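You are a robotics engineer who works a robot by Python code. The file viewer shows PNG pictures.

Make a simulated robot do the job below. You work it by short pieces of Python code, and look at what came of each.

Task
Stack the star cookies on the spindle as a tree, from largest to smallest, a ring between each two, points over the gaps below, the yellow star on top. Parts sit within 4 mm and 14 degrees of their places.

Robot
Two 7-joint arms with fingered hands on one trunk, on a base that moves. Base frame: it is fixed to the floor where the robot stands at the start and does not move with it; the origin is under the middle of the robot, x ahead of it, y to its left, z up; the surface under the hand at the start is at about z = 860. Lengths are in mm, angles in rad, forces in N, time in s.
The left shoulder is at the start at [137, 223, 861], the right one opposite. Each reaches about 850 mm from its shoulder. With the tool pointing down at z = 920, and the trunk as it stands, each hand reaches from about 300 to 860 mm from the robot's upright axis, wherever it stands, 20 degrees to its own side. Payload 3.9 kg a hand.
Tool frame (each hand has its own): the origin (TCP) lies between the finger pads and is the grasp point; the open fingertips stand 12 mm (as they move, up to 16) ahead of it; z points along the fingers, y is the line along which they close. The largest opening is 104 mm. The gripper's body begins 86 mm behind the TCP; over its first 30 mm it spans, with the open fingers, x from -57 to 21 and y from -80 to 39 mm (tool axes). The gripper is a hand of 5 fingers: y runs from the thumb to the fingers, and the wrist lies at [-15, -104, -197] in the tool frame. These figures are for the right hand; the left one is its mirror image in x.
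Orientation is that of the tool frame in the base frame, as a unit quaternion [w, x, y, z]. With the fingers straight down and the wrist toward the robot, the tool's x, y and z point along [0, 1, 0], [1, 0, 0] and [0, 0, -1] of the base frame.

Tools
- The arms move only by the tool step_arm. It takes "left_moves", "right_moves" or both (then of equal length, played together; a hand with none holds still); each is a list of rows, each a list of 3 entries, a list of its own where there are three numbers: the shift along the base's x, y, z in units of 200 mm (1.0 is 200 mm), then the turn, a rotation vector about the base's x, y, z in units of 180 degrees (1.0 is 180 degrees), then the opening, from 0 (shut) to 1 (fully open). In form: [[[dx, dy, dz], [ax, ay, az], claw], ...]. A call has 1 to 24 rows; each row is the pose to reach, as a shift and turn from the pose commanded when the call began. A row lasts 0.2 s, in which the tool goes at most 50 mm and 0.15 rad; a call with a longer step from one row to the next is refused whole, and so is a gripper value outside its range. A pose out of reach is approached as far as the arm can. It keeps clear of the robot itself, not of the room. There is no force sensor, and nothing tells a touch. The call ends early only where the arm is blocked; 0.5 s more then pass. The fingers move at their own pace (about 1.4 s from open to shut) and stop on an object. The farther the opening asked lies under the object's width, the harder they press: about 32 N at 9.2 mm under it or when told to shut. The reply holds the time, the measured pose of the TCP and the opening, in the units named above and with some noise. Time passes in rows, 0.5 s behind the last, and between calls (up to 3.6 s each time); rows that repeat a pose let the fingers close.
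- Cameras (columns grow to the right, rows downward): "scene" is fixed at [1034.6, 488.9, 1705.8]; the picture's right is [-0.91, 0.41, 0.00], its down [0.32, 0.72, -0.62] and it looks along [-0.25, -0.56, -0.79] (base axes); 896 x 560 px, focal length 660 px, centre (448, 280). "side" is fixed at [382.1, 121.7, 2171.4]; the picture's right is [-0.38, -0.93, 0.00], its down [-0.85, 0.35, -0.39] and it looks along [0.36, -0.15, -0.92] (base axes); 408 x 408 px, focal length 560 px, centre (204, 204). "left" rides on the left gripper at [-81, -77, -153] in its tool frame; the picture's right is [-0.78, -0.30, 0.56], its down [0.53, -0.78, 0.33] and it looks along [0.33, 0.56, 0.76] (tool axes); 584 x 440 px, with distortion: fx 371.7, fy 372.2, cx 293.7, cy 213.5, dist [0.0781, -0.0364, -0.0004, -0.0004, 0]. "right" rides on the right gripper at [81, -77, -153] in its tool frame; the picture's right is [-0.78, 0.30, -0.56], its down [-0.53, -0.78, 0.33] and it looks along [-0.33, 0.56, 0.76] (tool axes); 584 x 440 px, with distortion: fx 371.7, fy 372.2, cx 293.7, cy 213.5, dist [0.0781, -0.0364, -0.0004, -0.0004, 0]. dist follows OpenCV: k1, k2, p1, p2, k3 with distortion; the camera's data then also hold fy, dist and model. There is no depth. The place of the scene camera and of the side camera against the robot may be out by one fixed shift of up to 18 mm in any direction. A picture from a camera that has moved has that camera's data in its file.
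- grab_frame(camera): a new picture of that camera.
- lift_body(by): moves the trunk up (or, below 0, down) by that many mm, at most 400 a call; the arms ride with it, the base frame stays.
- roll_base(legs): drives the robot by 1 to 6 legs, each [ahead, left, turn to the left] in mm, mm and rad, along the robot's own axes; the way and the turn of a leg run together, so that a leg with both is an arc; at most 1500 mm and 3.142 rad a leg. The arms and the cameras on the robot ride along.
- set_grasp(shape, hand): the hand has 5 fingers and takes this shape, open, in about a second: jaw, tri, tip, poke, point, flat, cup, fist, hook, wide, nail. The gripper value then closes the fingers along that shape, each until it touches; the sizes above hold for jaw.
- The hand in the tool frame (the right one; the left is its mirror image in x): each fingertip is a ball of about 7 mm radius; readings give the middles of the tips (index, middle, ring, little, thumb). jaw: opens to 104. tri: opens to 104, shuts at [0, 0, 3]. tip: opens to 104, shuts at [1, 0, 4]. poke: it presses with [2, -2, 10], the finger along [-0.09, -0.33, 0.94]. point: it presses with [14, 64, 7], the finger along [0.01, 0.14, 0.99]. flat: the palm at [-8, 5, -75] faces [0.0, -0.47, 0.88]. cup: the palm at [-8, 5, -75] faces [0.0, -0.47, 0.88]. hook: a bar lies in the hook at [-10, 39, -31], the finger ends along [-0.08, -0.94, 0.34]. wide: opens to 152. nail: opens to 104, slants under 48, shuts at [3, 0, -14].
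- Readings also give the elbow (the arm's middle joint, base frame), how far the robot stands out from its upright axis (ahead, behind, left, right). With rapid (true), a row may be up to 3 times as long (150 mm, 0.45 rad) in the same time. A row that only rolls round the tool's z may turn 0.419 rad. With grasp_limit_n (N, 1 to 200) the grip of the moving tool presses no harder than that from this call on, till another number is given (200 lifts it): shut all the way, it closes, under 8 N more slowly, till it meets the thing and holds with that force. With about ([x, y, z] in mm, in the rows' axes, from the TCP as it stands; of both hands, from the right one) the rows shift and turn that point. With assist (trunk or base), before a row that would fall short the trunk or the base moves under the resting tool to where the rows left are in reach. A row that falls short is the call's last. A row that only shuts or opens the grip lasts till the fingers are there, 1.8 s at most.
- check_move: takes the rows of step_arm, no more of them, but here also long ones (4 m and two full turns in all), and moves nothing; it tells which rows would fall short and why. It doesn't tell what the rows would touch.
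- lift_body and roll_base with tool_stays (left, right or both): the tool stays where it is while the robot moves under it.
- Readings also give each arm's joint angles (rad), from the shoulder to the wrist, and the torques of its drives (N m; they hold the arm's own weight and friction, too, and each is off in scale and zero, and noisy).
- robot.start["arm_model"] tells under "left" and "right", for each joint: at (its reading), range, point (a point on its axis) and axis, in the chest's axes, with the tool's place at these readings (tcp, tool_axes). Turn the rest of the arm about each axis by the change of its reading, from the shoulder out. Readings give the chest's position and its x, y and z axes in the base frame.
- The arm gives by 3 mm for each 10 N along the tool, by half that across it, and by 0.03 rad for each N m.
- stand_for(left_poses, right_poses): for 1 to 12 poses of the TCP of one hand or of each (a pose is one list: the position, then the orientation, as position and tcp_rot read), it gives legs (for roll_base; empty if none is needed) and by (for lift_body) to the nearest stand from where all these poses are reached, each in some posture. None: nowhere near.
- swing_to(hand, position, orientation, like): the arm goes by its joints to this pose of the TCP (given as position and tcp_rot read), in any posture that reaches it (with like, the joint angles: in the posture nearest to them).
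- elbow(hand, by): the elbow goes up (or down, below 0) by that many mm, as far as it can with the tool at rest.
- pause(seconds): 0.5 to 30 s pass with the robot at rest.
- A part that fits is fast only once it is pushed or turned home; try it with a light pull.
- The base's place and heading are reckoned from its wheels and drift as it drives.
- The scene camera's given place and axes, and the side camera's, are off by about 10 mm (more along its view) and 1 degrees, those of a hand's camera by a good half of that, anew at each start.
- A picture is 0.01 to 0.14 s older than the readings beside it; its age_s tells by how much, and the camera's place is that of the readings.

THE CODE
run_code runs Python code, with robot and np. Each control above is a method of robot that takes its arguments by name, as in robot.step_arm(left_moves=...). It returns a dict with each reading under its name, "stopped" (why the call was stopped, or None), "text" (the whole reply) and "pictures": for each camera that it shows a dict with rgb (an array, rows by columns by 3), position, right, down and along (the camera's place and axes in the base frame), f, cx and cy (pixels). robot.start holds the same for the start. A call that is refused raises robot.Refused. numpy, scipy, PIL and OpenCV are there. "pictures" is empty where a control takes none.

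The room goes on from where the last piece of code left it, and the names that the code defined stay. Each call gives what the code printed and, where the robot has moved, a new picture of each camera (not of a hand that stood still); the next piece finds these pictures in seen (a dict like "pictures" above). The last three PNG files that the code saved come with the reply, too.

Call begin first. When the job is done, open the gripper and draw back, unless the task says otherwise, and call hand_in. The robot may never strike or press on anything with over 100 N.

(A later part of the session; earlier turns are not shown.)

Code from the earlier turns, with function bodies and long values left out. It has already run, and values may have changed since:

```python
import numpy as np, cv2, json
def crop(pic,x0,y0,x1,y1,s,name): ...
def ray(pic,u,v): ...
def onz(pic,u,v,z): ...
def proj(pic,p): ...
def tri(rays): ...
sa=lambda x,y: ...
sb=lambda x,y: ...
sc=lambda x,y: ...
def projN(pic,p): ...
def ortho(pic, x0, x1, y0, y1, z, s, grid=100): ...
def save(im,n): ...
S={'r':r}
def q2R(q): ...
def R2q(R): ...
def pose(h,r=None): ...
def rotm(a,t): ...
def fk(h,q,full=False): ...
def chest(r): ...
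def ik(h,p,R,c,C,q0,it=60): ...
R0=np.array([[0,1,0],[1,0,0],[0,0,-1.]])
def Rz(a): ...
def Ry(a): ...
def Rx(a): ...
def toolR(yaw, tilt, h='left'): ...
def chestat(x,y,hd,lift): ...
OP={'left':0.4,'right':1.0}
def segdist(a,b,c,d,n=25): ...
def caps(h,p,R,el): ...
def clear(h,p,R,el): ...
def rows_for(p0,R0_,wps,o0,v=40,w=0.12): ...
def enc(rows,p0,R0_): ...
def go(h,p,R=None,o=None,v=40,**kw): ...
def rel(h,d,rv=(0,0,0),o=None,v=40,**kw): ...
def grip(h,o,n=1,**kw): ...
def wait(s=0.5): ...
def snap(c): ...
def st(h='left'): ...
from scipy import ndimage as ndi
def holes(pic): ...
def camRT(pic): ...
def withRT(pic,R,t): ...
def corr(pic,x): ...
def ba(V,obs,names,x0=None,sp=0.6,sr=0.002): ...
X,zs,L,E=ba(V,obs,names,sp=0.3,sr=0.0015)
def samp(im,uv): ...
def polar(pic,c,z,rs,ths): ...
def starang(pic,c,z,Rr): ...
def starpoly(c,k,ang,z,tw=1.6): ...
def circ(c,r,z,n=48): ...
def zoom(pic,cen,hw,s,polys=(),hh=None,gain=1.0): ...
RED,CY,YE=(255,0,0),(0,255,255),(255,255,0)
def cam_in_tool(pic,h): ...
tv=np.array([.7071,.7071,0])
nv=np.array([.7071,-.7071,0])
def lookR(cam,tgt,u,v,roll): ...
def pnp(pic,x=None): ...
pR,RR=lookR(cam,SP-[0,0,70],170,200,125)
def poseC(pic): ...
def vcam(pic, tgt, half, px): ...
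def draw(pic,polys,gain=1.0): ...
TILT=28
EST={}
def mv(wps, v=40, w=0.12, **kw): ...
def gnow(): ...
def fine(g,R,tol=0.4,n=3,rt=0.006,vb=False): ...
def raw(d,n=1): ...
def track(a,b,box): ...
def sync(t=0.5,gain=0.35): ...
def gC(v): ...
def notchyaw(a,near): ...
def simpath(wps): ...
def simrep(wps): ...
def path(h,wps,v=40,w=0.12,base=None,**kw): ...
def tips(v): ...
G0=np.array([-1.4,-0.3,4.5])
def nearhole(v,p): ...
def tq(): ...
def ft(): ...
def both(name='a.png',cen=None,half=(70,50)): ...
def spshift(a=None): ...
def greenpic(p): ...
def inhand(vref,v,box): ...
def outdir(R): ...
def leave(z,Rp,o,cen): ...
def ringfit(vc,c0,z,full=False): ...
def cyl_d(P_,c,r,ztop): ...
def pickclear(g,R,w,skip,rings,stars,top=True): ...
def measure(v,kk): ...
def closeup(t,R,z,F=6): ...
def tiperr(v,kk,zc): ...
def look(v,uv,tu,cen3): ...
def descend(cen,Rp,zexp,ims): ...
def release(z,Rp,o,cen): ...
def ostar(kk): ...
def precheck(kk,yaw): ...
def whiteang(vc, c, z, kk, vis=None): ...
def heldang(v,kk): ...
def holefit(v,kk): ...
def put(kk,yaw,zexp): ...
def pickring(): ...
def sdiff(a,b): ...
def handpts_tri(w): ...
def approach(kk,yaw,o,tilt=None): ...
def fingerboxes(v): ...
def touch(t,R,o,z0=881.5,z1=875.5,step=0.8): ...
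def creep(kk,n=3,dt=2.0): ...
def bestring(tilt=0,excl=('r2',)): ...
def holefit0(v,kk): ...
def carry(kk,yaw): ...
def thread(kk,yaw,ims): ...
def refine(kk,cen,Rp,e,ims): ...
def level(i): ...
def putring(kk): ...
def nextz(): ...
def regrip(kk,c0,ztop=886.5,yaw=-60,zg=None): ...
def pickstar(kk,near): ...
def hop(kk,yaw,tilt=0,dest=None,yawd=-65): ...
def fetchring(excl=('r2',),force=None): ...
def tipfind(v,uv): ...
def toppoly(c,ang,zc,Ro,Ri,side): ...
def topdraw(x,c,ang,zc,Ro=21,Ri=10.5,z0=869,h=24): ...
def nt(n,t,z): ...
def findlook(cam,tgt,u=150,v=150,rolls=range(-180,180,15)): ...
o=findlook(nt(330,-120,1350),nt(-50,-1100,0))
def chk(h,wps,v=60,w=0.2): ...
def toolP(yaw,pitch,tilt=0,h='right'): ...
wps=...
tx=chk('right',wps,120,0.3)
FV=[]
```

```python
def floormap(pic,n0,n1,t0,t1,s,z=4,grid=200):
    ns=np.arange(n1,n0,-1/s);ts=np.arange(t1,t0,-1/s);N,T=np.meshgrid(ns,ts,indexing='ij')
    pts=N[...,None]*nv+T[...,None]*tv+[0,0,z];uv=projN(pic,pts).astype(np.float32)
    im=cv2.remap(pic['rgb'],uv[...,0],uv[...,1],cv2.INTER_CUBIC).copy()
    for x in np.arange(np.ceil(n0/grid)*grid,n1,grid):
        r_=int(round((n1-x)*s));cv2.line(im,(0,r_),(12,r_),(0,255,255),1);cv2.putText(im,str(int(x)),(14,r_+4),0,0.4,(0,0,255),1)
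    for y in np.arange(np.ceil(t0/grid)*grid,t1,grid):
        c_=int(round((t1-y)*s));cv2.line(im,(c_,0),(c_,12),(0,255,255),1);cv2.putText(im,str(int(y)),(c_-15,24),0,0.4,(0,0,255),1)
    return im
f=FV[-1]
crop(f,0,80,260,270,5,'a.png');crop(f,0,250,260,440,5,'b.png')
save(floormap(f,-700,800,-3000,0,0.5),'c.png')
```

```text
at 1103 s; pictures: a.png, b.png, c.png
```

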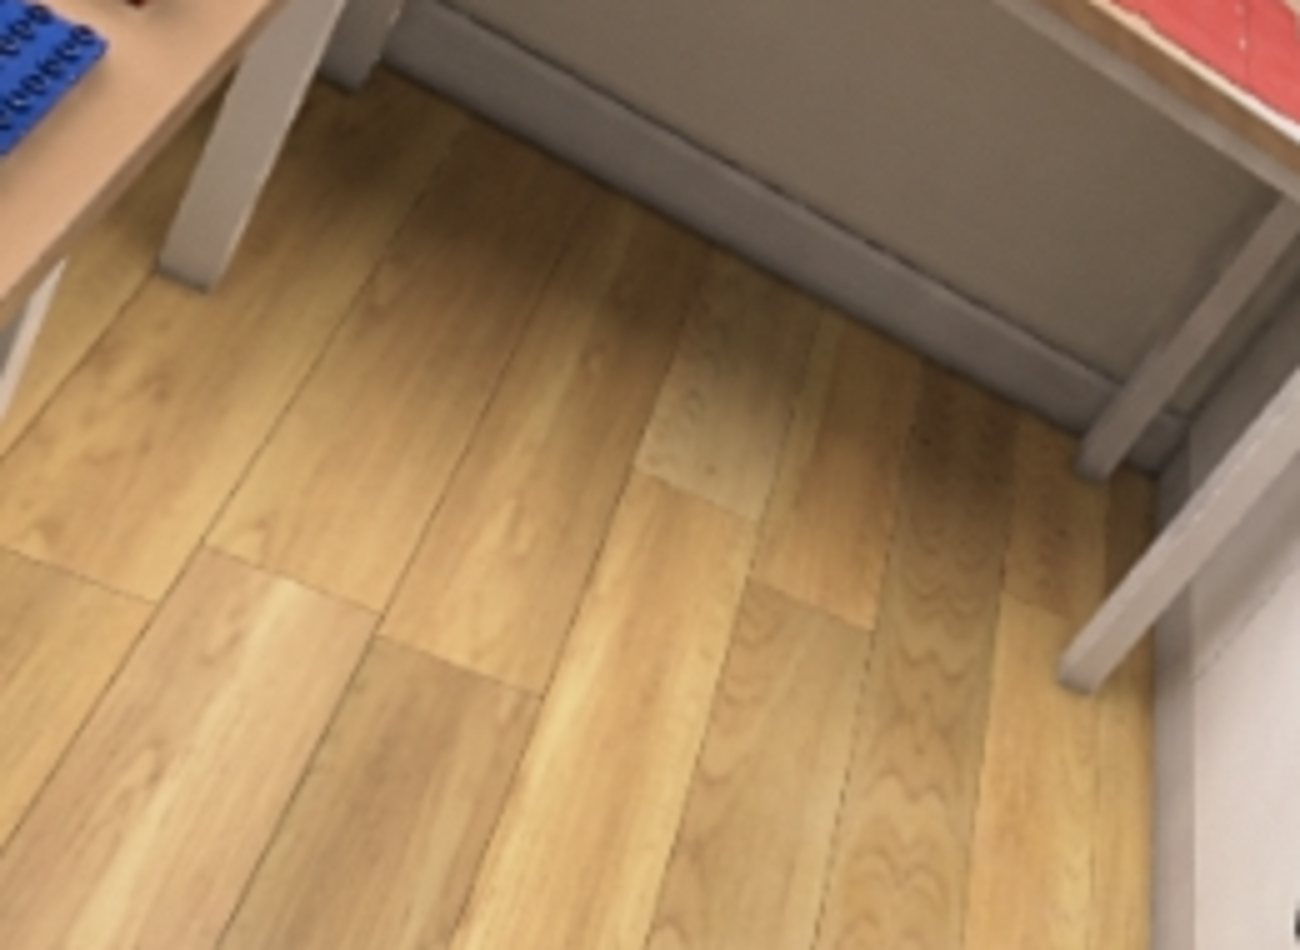

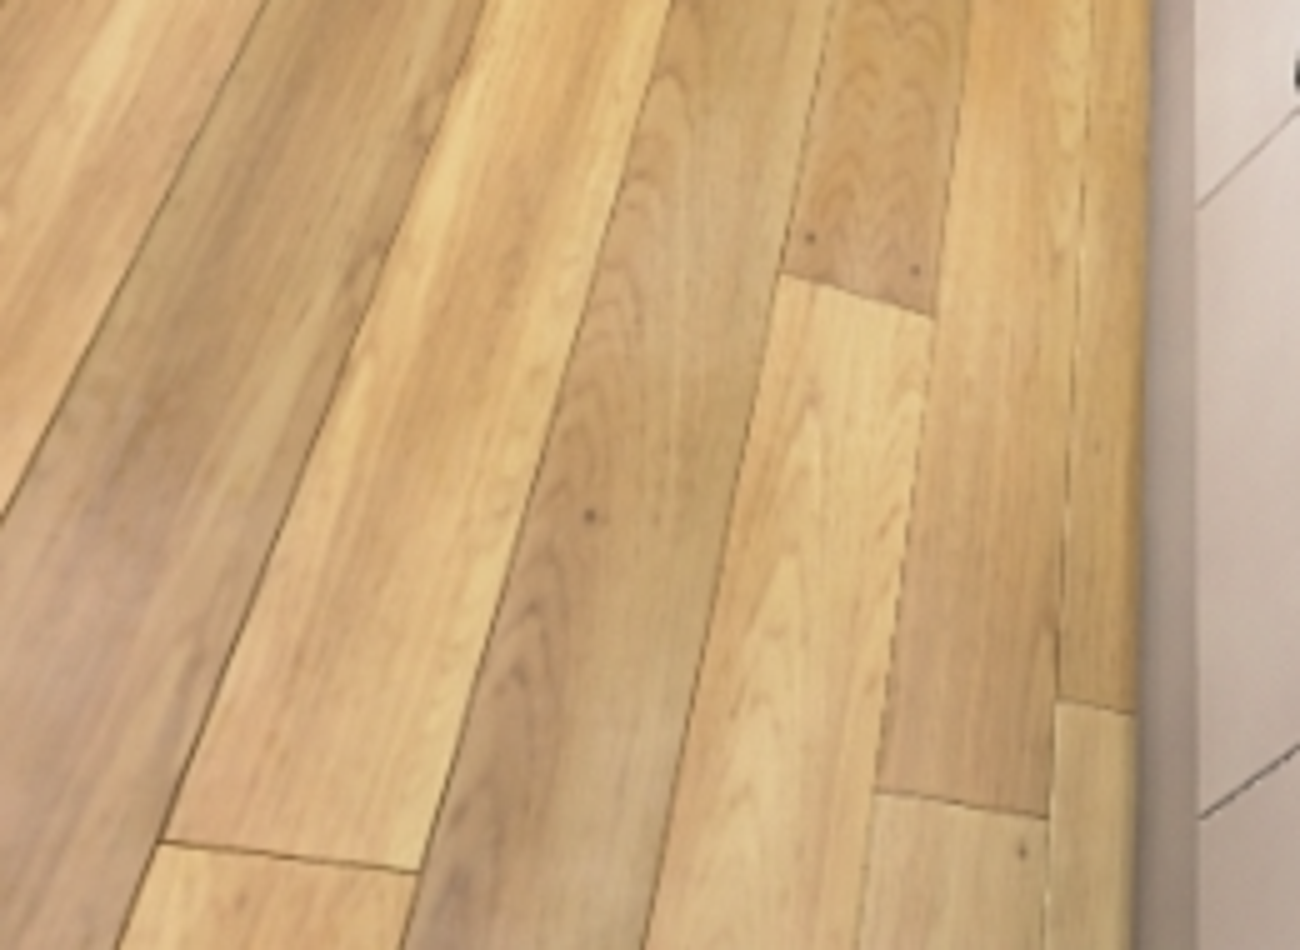

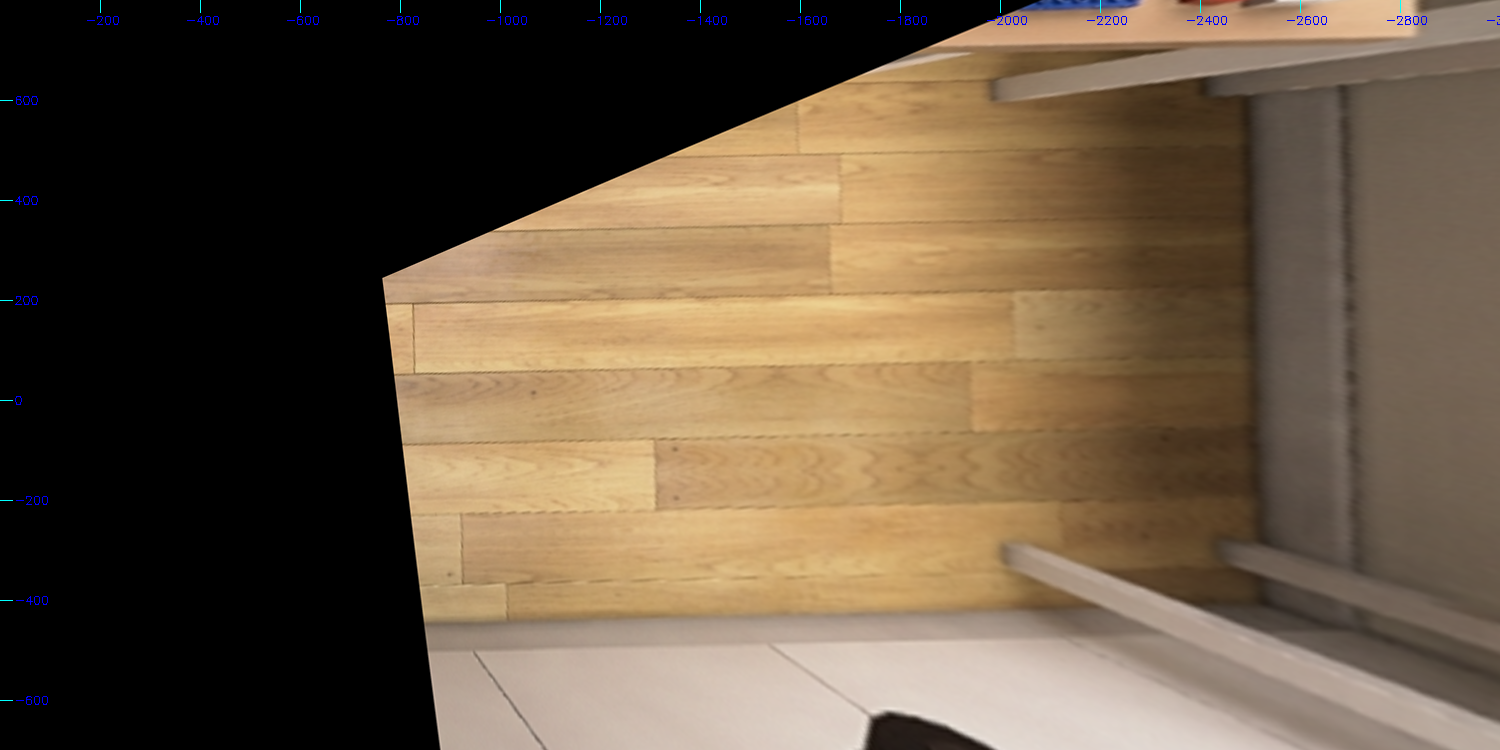

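```python
for wps in ([(nt(200,-400,1000),toolP(-145,0),1.0)],[(nt(120,-330,900),toolP(-160,-22),1.0)]):
    tx=chk('right',wps,120,0.3);print(tx)
    if not tx.startswith('every'): break
    path('right',wps);wait(0.5);st('right');FV.append(snap('right'))
save(np.vstack([floormap(f,-500,700,-1500,800,0.5) for f in FV[1:]]),'c.png')
save(np.hstack([f['rgb'] for f in FV[1:]]),'a.png')
```

```text
every row is in reach
right [-140.5 -424.2 1003.4] w 0.2 q [ 1.93  2.24 -1.45  1.6  -2.3   1.56 -2.21] el [-62.8, -67.8, 1099.4] chest [391.9, 166.8, 1153.2] {'fore': 822, 'wrist': 890, 'cam': 890, 'hand': 958}
every row is in reach
right [-149.5 -323.4  900.4] w 0.2 q [ 2.04  2.43 -1.59  1.52 -2.14  1.67 -2.15] el [-56.9, -13.7, 1058.1] chest [392.2, 167.5, 1155.9] {'fore': 815, 'wrist': 931, 'cam': 943, 'hand': 968}
at 1108 s; pictures: scene, right, side, c.png, a.png
```

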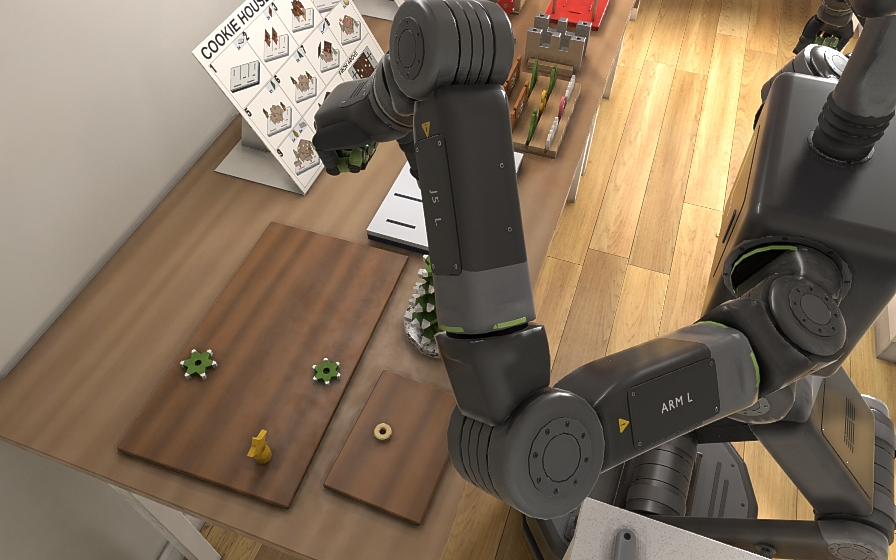

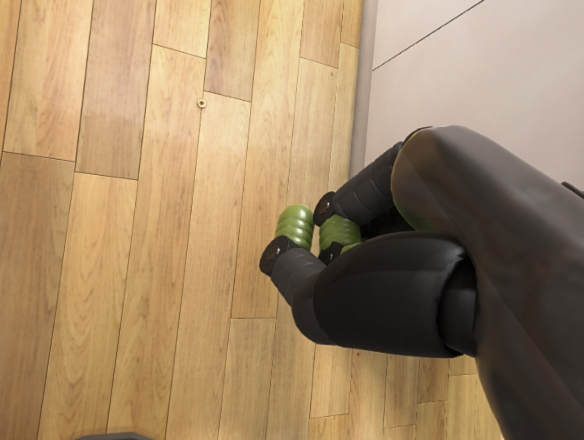

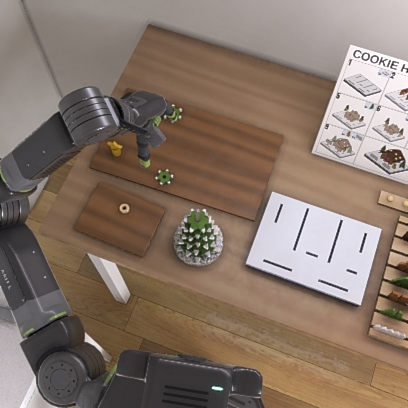

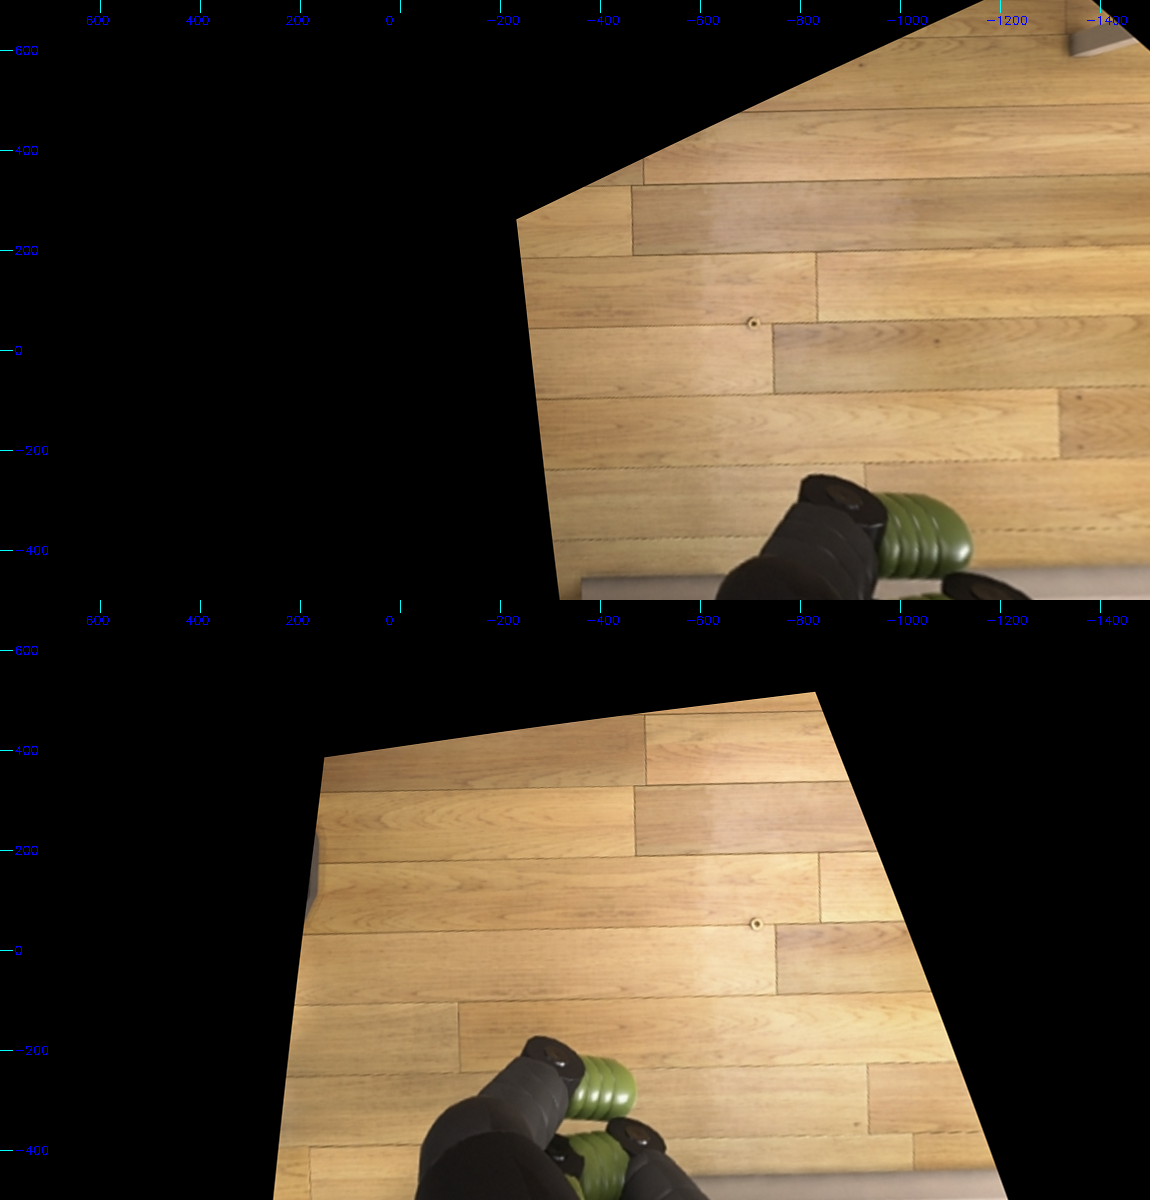

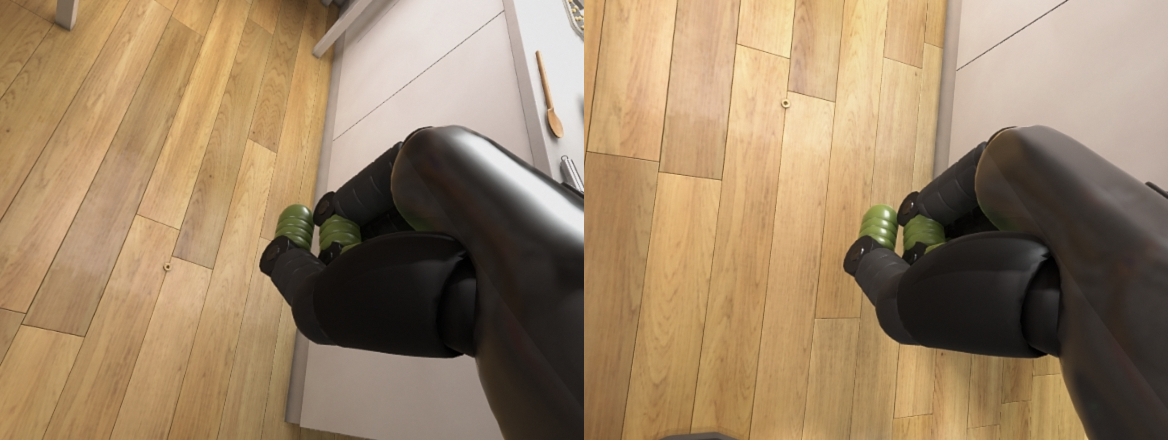

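```python
f=FV[-1];FR=onz(f,201.5,103.5,8);print(FR,FR@nv,FR@tv)
for yaw in (-135,-150,-170,-190,-110):
    R=toolR(yaw,0);p=np.array([*FR[:2],9])-R@G0
    r_=robot.stand_for(left_poses=[[*p.tolist(),*R2q(R)],[*(p+[0,0,60]).tolist(),*R2q(R)]]);print(yaw,r_['text'].replace('\n',' | '))
# my own estimate, robot frame, lowest trunk
c_=np.array([120,0,850.]);C_=Ry(30)
for g in [(250,370),(230,400),(280,340),(200,410),(300,300)]:
    print(g,[(y,)+tuple(np.round(ik('left',np.array([*g,13.5]),toolR(y,0),c_,C_,np.array([0.6,0.3,-0.5,0.6,0.5,-0.6,0.0]),60)[1:3],3).tolist()) for y in (0,30,55,80)])
```

```text
[-464.76 -539.05    8.  ] 52.531584679104114 -709.7886173224413
-135 legs: None | by: None
-150 legs: None | by: None
-170 legs: None | by: None
-190 legs: None | by: None
-110 legs: None | by: None
(250, 370) [(0, 0.058, 0.3), (30, 0.0, 0.227), (55, 0.0, 0.319), (80, 0.0, 0.357)]
(230, 400) [(0, 0.095, 0.3), (30, 0.019, 0.0), (55, 0.0, 0.276), (80, 0.0, 0.327)]
(280, 340) [(0, 0.014, 0.02), (30, 0.0, 0.347), (55, 0.0, 0.369), (80, 0.0, 0.293)]
(200, 410) [(0, 0.097, 0.371), (30, 0.029, 0.323), (55, 0.0, 0.179), (80, 0.0, 0.264)]
(300, 300) [(0, 0.0, 0.266), (30, 0.0, 0.308), (55, 0.0, 0.369), (80, 0.001, 0.093)]
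at 1108 s; pictures: scene, side
```

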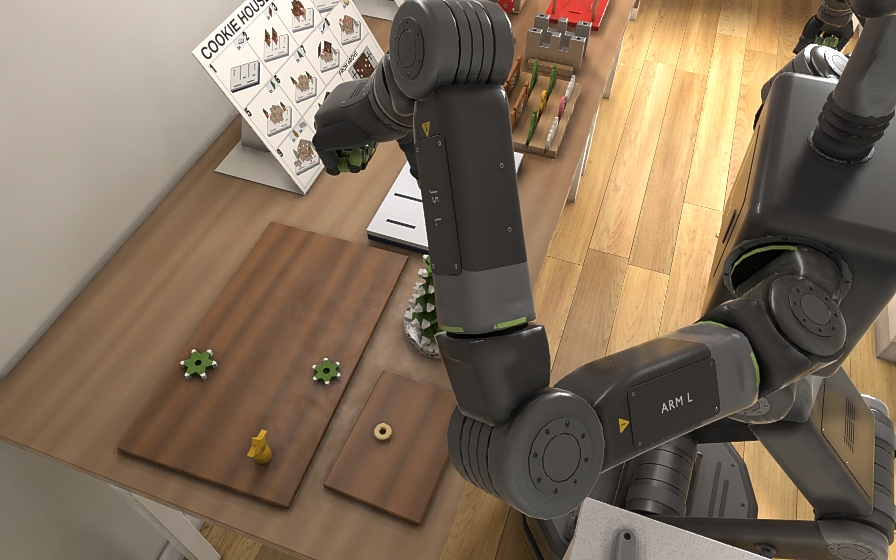

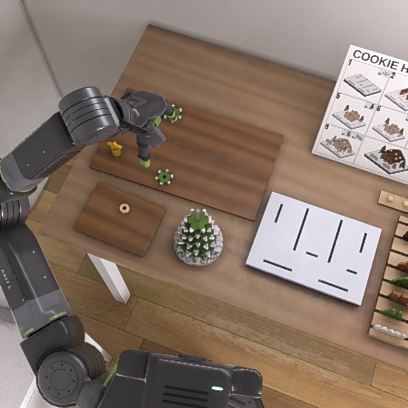

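```python
bx,by,bh=S['r']['robot x, y, heading'];B=Rz(np.degrees(bh));print(S['r']['trunk travel left (down, up)'])
for z in (13,30,60,100,200):
  for pit in (0,15):
    R=B@toolP(45,pit,0,'left');p=np.array([bx,by,0])+B@[280,340,z]
    r_=robot.stand_for(left_poses=[[*p.tolist(),*R2q(R)]]);print(z,pit,r_['text'].replace('\n',' | '))
```

```text
[-267.0, 124.0]
13 0 legs: None | by: None
13 15 legs: None | by: None
30 0 legs: None | by: None
30 15 legs: None | by: None
60 0 legs: None | by: None
60 15 legs: None | by: None
100 0 legs: None | by: None
100 15 legs: None | by: None
200 0 legs: [] | by: -200.0
200 15 legs: [] | by: -200.0
at 1108 s; pictures: scene, side
```

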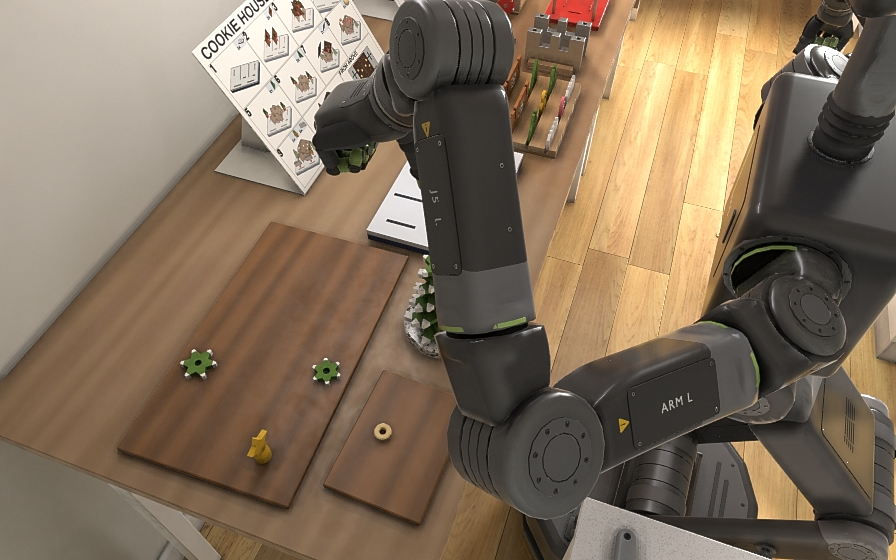

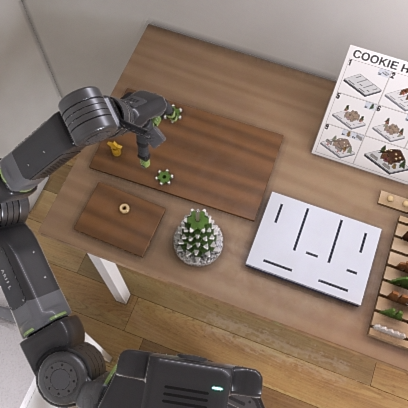

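```python
def rb(p):
    bx,by,bh=S['r']['robot x, y, heading'];return np.array([bx,by,0])+Rz(np.degrees(bh))@np.array(p,float)
def hd(): return np.degrees(S['r']['robot x, y, heading'][2])
wps=[(nt(200,-400,1000),toolP(-145,0),1.0),(nt(280,-420,1230),toolP(-145,25),1.0),(rb([400,-480,1290]),toolP(hd()-45,25),1.0),(rb([480,-280,1290]),toolP(hd()-5,15),1.0)]
tx=chk('right',wps,120,0.3);print(tx)
if tx.startswith('every'):
    path('right',wps);wait(0.5);st('right');print(S['r']['stands out'],S['r']['left_elbow'])
```

```text
every row is in reach
right [ 525.9 -380.9 1289.9] w 0.2 q [-0.12  2.34  0.73  1.77 -1.36  1.11 -2.3 ] el [132.1, -209.6, 1381.9] chest [394.8, 167.4, 1151.3] {'fore': 543, 'wrist': 507, 'cam': 469, 'hand': 491}
[520.0, 386.0, 552.0, 529.0] [901.1, 319.3, 1227.4]
at 1116 s; pictures: scene, right, side
```

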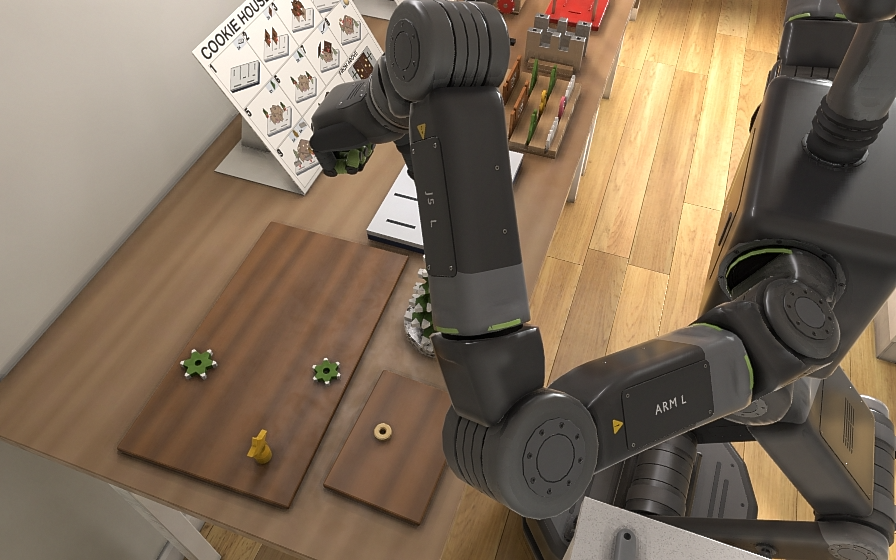

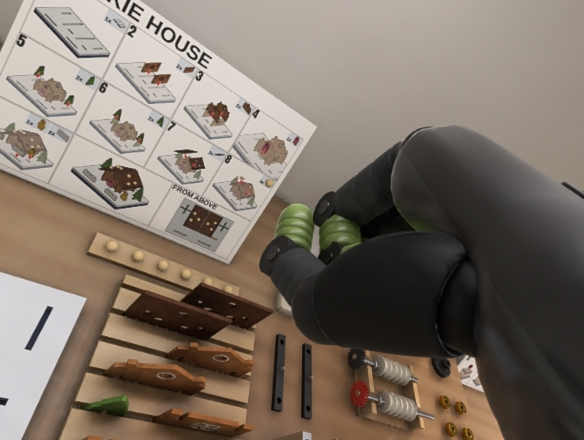

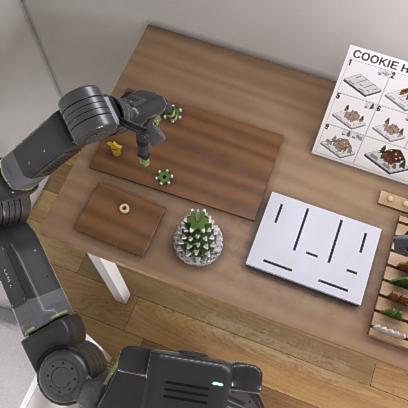

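```python
def drive(x,y):
    bx,by,bh=S['r']['robot x, y, heading'];d=Rz(-np.degrees(bh))@np.array([x-bx,y-by,0])
    S['r']=robot.roll_base(legs=[[float(d[0]),float(d[1]),0]]);print('drive',S['r']['stopped'],S['r']['robot x, y, heading'])
def turn(deg):
    S['r']=robot.roll_base(legs=[[0,0,float(np.radians(deg))]]);print('turn',S['r']['stopped'],S['r']['robot x, y, heading'])
drive(*nt(20,60,0)[:2]);turn(-85);print(S['r']['stands out'])
```

```text
drive None [45.0, 25.1, -0.824]
turn None [44.8, 22.7, -2.366]
[520.0, 386.0, 552.0, 530.0]
at 1123 s; pictures: scene, right, left, side
```

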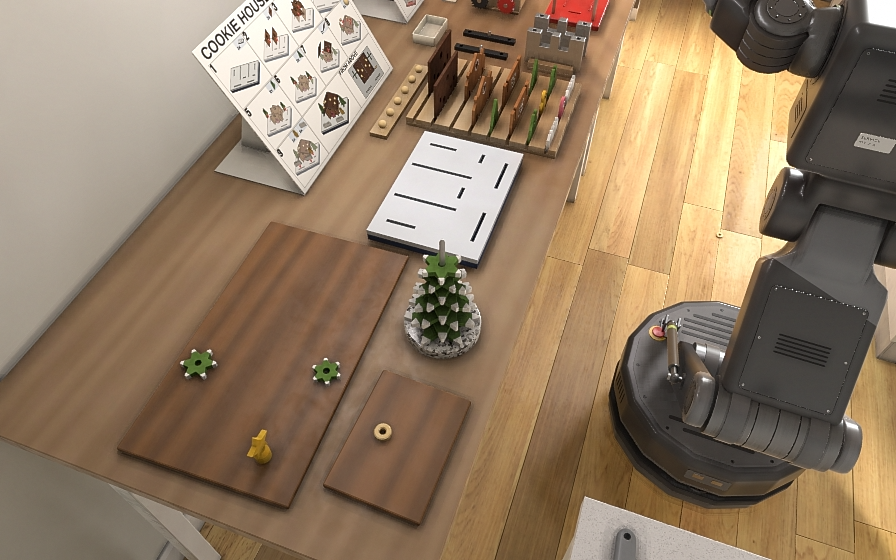

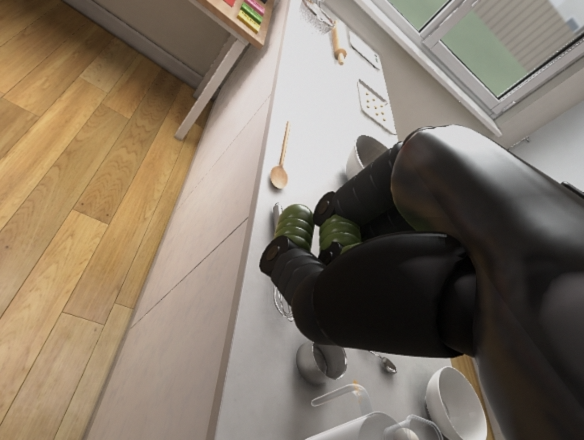

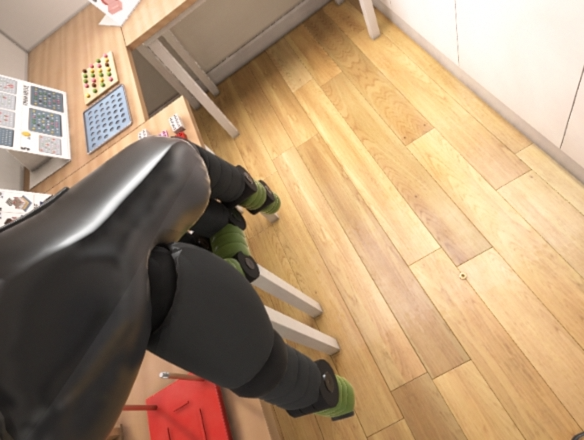

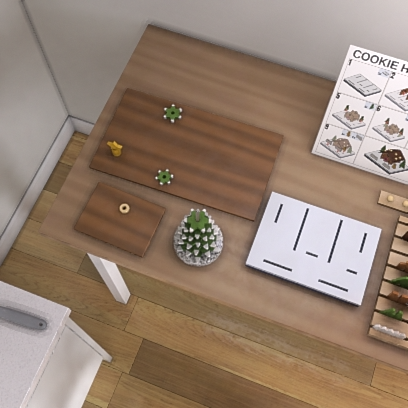

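```python
vl=corr(snap('left'),X);FR=onz(vl,463,276,8);print('ring',FR,FR@nv,FR@tv)
vr=snap('right')
for uv in [(215,439),(250,215),(330,380),(345,430),(460,400)]:
    p=onz(vr,*uv,900);print(uv,round(p@nv),round(p@tv))
turn(-50);wait(0.5);print(hd()+45)
```

```text
ring [-466.82 -529.88    8.  ] 44.59095300856714 -704.7611788327966
(215, 439) -431 -451
(250, 215) -415 -848
(330, 380) -635 -581
(345, 430) -668 -510
(460, 400) -1037 -651
turn None [47.3, 21.2, 3.073]
221.06993044370196
at 1126 s; pictures: scene, right, left, side
```

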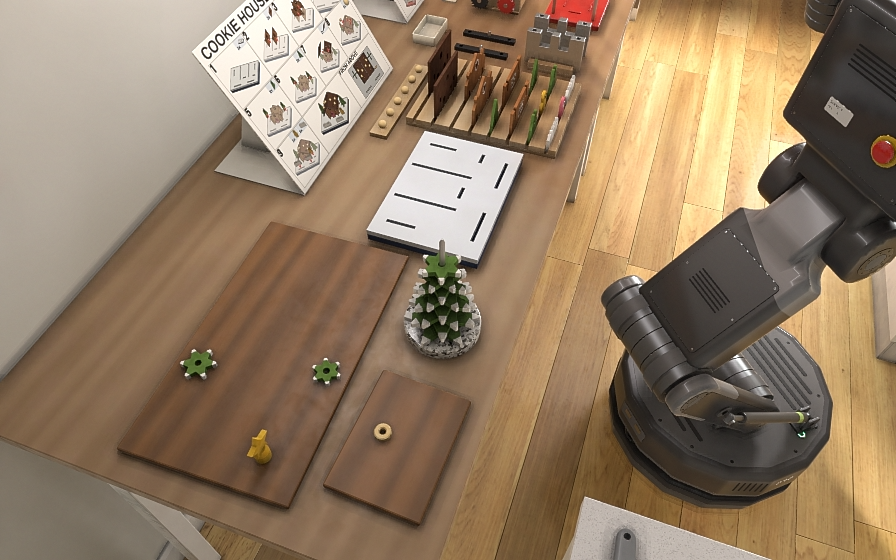

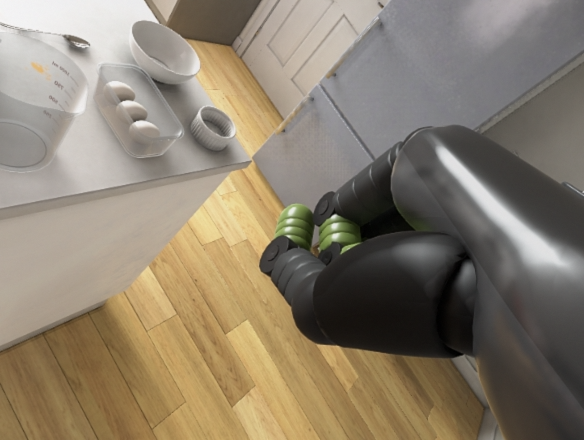

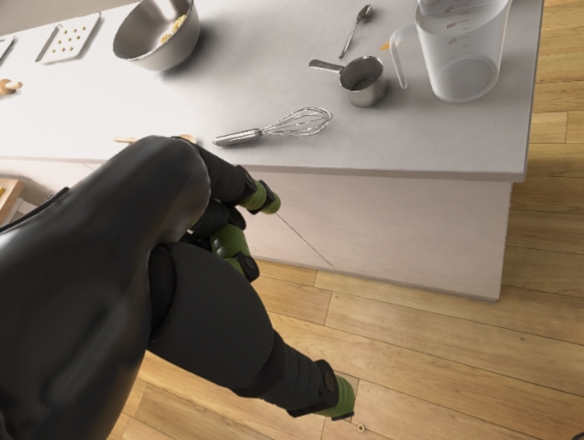

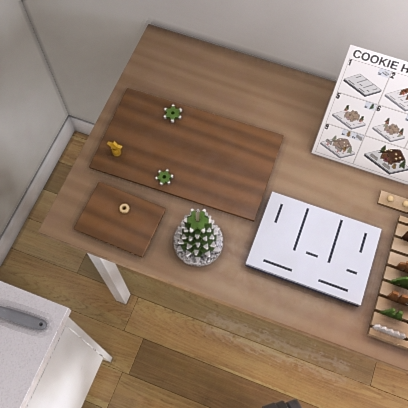

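```python
vl=corr(snap('left'),X)
for uv,z_ in [((500,301),0),((526,177),900),((215,163),900),((362,428),8)]:
    p=onz(vl,*uv,z_);print(uv,round(p@nv),round(p@tv))
FR=onz(vl,362,428,8)
wps=[(rb([330,-520,1310]),toolP(hd()-40,20),1.0)]
tx=chk('right',wps,120,0.3);print(tx)
if tx.startswith('every'):
    path('right',wps);wait(0.5);st('right')
    B=Rz(hd());b=FR-B@[280,345,0];print('base goal',b@nv,b@tv);drive(*b[:2]);wait(0.5)
    for nm in ('right_position','right_elbow','left_position','left_elbow'):
        p=np.array(S['r'][nm]);print(nm,round(p@nv),round(p@tv),p[2])
```

```text
(500, 301) -468 -349
(526, 177) -425 -339
(215, 163) -427 -889
(362, 428) 42 -704
every row is in reach
right [-247.   562.6 1309.2] w 0.2 q [ 0.56  1.95  0.34  1.87 -1.77  1.64 -2.29] el [103.1, 541.9, 1270.7] chest [61.5, 19.6, 1151.5] {'fore': 886, 'wrist': 1077, 'cam': 1117, 'hand': 1156}
base goal 26.750285070694677 -260.04583554831197
drive None [-166.0, -200.3, 3.069]
right_position -567 -90 1310.6
right_elbow -307 143 1272.2
left_position -153 -755 1255.2
left_elbow 167 -770 1228.5
at 1132 s; pictures: scene, right, left, side
```

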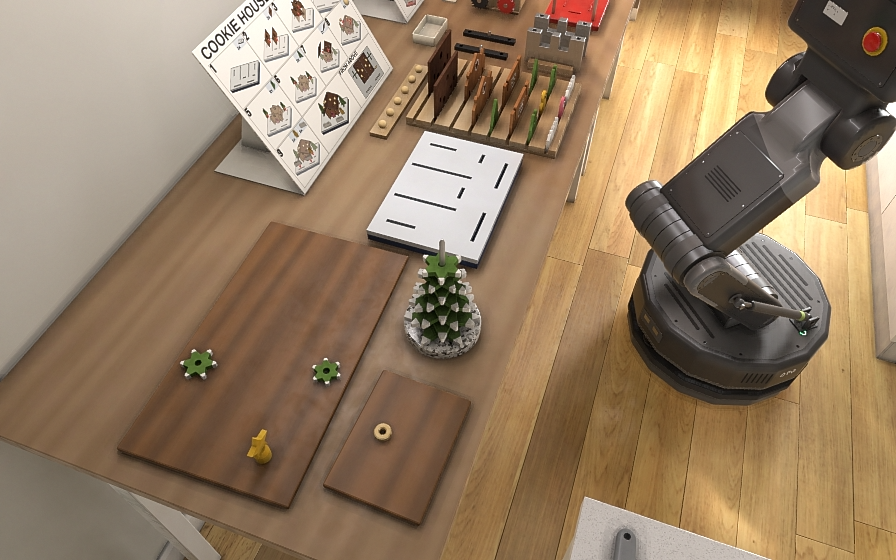

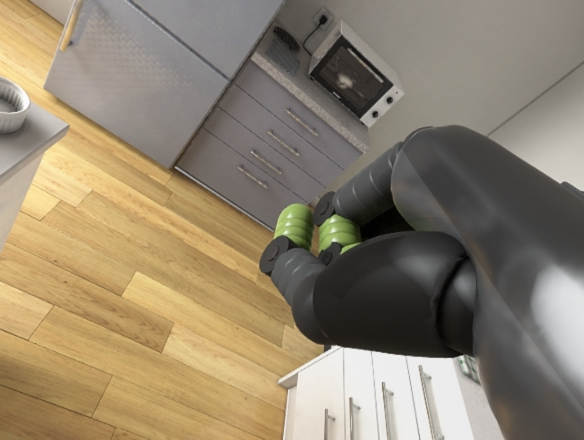

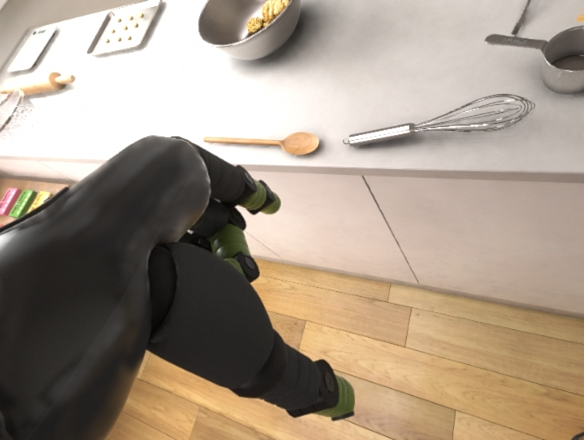

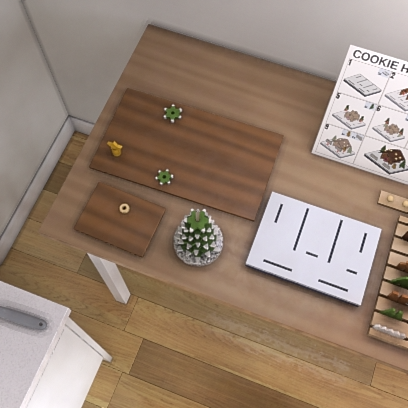

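```python
v=snap('left');EST['left']=poseC(v)
Rf=toolR(hd()+45,0)
wps=[(rb([450,400,1050]),toolR(hd()+20,0),0.5),(rb([400,430,780]),Rf,0.5)]
tx=chk('left',[(w[0]-w[1]@G0,w[1],w[2]) for w in wps],120,0.3);print(tx)
def where():
    for nm in ('right_position','right_elbow','left_position','left_elbow','chest position'):
        p=np.array(S['r'][nm]);print(' ',nm,round(p@nv),round(p@tv),p[2],end=';')
    print(S['r']['trunk travel left (down, up)'],S['r']['stands out'],np.array(S['r']['left_joint angles']))
if tx.startswith('every'):
    mv(wps);sync();where()
    S['r']=robot.lift_body(by=-140);print(S['r']['stopped']);where()
```

```text
every row is in reach
  right_position -567 -90 1310.8;  right_elbow -307 143 1272.2;  left_position 4 -849 782.4;  left_elbow 302 -739 1102.4;  chest position 36 -255 1150.1;[-266.0, 125.0] [445.0, 387.0, 607.0, 599.0] [ 1.09  1.37 -1.56  2.05  0.52 -1.23  1.8 ]
None
  right_position -567 -90 1171.6;  right_elbow -288 130 1126.8;  left_position 2 -847 645.5;  left_elbow 305 -749 962.5;  chest position -5 -291 1005.1;[-126.0, 265.0] [444.0, 440.0, 618.0, 581.0] [ 0.6   1.49 -0.92  2.23  0.46 -1.27  1.81]
at 1138 s; pictures: scene, right, left, side
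```

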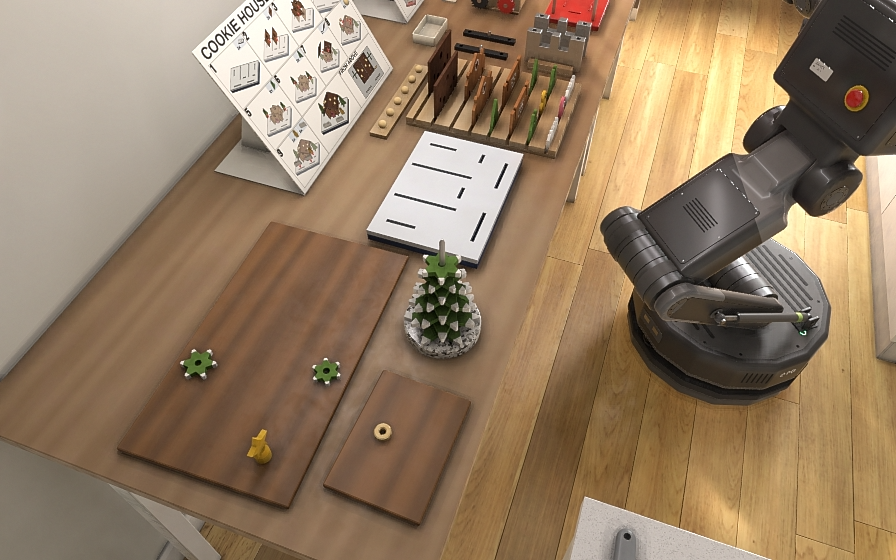

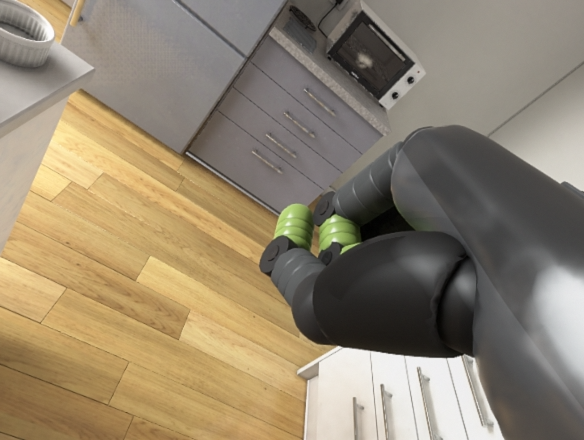

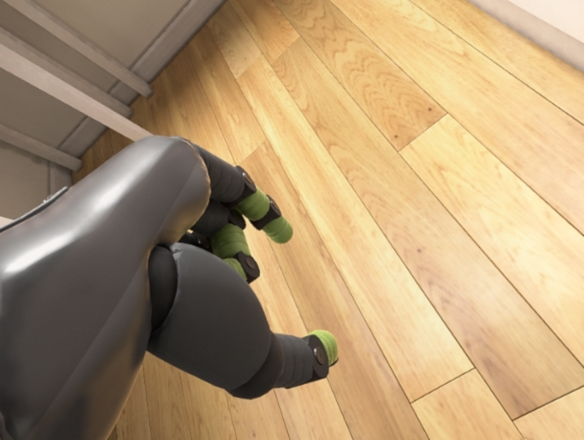

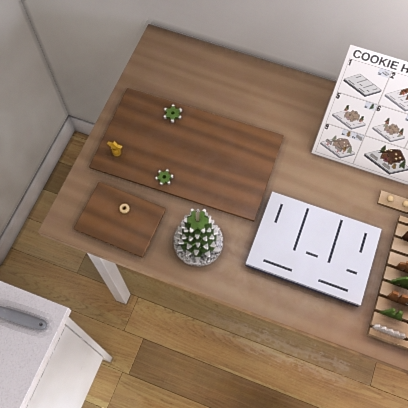

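```python
EST['left']=poseC(snap('left'))
mv([(rb([340,390,470]),Rf,0.5)]);sync();where()
S['r']=robot.lift_body(by=-126);print(S['r']['stopped']);wait(0.5);where();print(S['r']['chest axes'])
v=snap('left');EST['left']=poseC(v)
c,C=chest(S['r']);print('shoulder',Rz(-hd())@(c+C@fk('left',S['r']['left_joint angles'],True)[2][1]-rb([0,0,0])),'ring',Rz(-hd())@(FR-rb([0,0,0])))
for z_ in (60,30,9,4):
    print(z_,chk('left',[(np.array([*FR[:2],z_])-Rf@G0,Rf,0.5)],30,0.3))
```

```text
right_position -567 -91 1171.9;  right_elbow -288 130 1126.8;  left_position 24 -775 474.6;  left_elbow 287 -721 848.6;  chest position -5 -291 1004.9;[-126.0, 265.0] [382.0, 440.0, 591.0, 581.0] [ 0.34  1.16 -1.09  1.98 -0.03 -1.22  2.06]
None
  right_position -568 -91 1044.7;  right_elbow -293 96 967.6;  left_position 23 -779 345.8;  left_elbow 313 -674 680.2;  chest position -64 -341 846.6;[0.0, 391.0] [389.0, 467.0, 579.0, 562.0] [-0.19  1.01 -0.26  2.22 -0.18 -1.22  1.79]
[[-0.8585, 0.0613, -0.5092], [-0.0713, -0.9975, 0.0002], [-0.5079, 0.0365, 0.8606]]
shoulder [151.15 227.68 827.65] ring [277.51 348.54   8.  ]
60 every row is in reach
30 every row is in reach
9 every row is in reach
4 every row is in reach
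at 1143 s; pictures: scene, right, left, side
```

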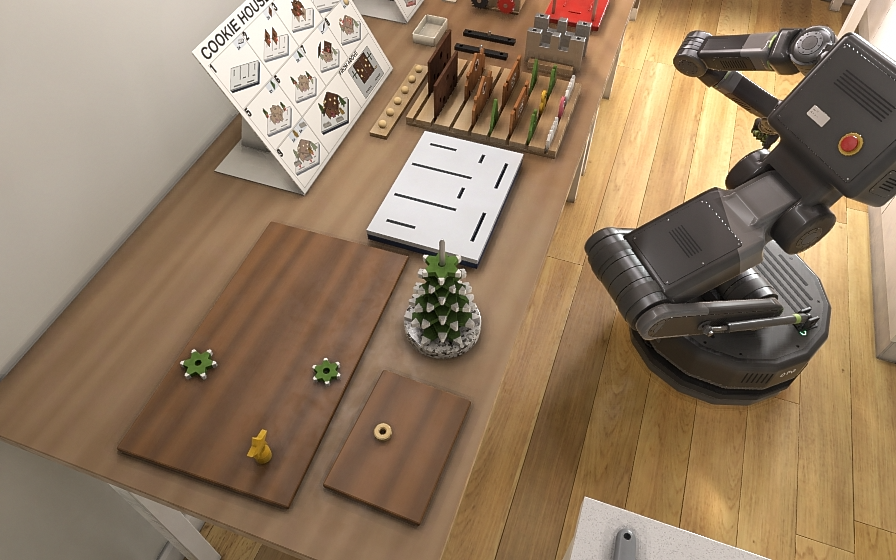

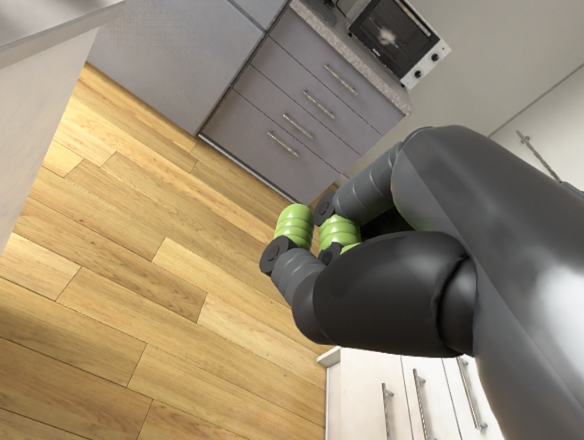

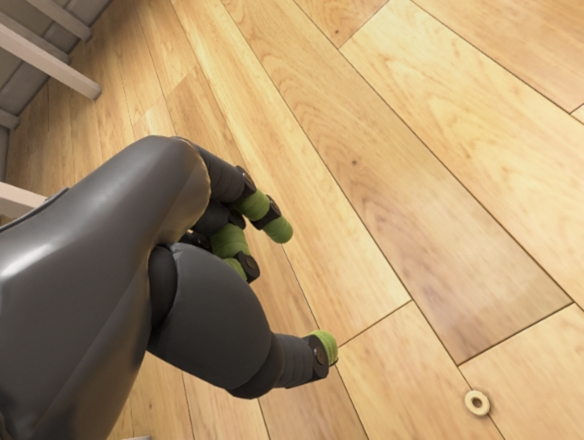

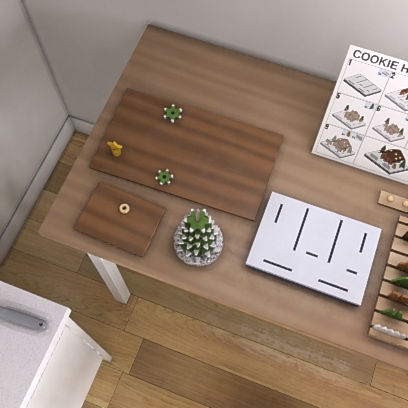

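```python
def darkspot(v,p,rad=25):
    u=proj(corr(v,X),p);G=ndi.gaussian_filter(v['rgb'].astype(float).sum(-1),2.0)-ndi.gaussian_filter(v['rgb'].astype(float).sum(-1),7.0);yy,xx=np.mgrid[:440,:584]
    g=np.where(np.hypot(xx-u[0],yy-u[1])<rad,G,1e9);j,i=np.unravel_index(g.argmin(),g.shape);return np.array([i,j],float)
FVs=[v];u=darkspot(v,FR);FR=onz(corr(v,X),*u,7);print(u,FR)
for z_ in (200,100,45):
    mv([([*FR[:2],z_],Rf,0.36)],v=25);v=sync(0.5,0.6);u=darkspot(v,FR,18);FR=onz(corr(v,X),*u,7);FVs.append(v);print(u,FR,gC(v),np.array(S['r']['left_joint angles']),S['r']['trunk travel left (down, up)'])
save(np.hstack([zoom(corr(x,X),[*FR[:2],9],30,7,[(circ(FR,12,8),RED),(circ(FR,5,8),CY),(circ(FR,12,1),YE)]) for x in FVs]),'a.png')
```

```text
[475. 401.] [-475.96 -535.57    7.  ]
[419. 323.] [-476.47 -532.86    7.  ] [-473.9  -535.25  200.86] [-0.11  0.67 -0.45  1.77 -0.58 -0.96  1.91] [0.0, 391.0]
[368. 309.] [-477.02 -534.36    7.  ] [-477.57 -532.39   98.7 ] [ 0.1   0.48 -0.53  1.27 -0.78 -0.75  2.08] [0.0, 391.0]
[336. 293.] [-478.56 -534.51    7.  ] [-476.78 -533.64   47.19] [ 0.24  0.36 -0.55  0.92 -0.99 -0.62  2.29] [0.0, 391.0]
at 1149 s; pictures: scene, left, side, a.png
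```

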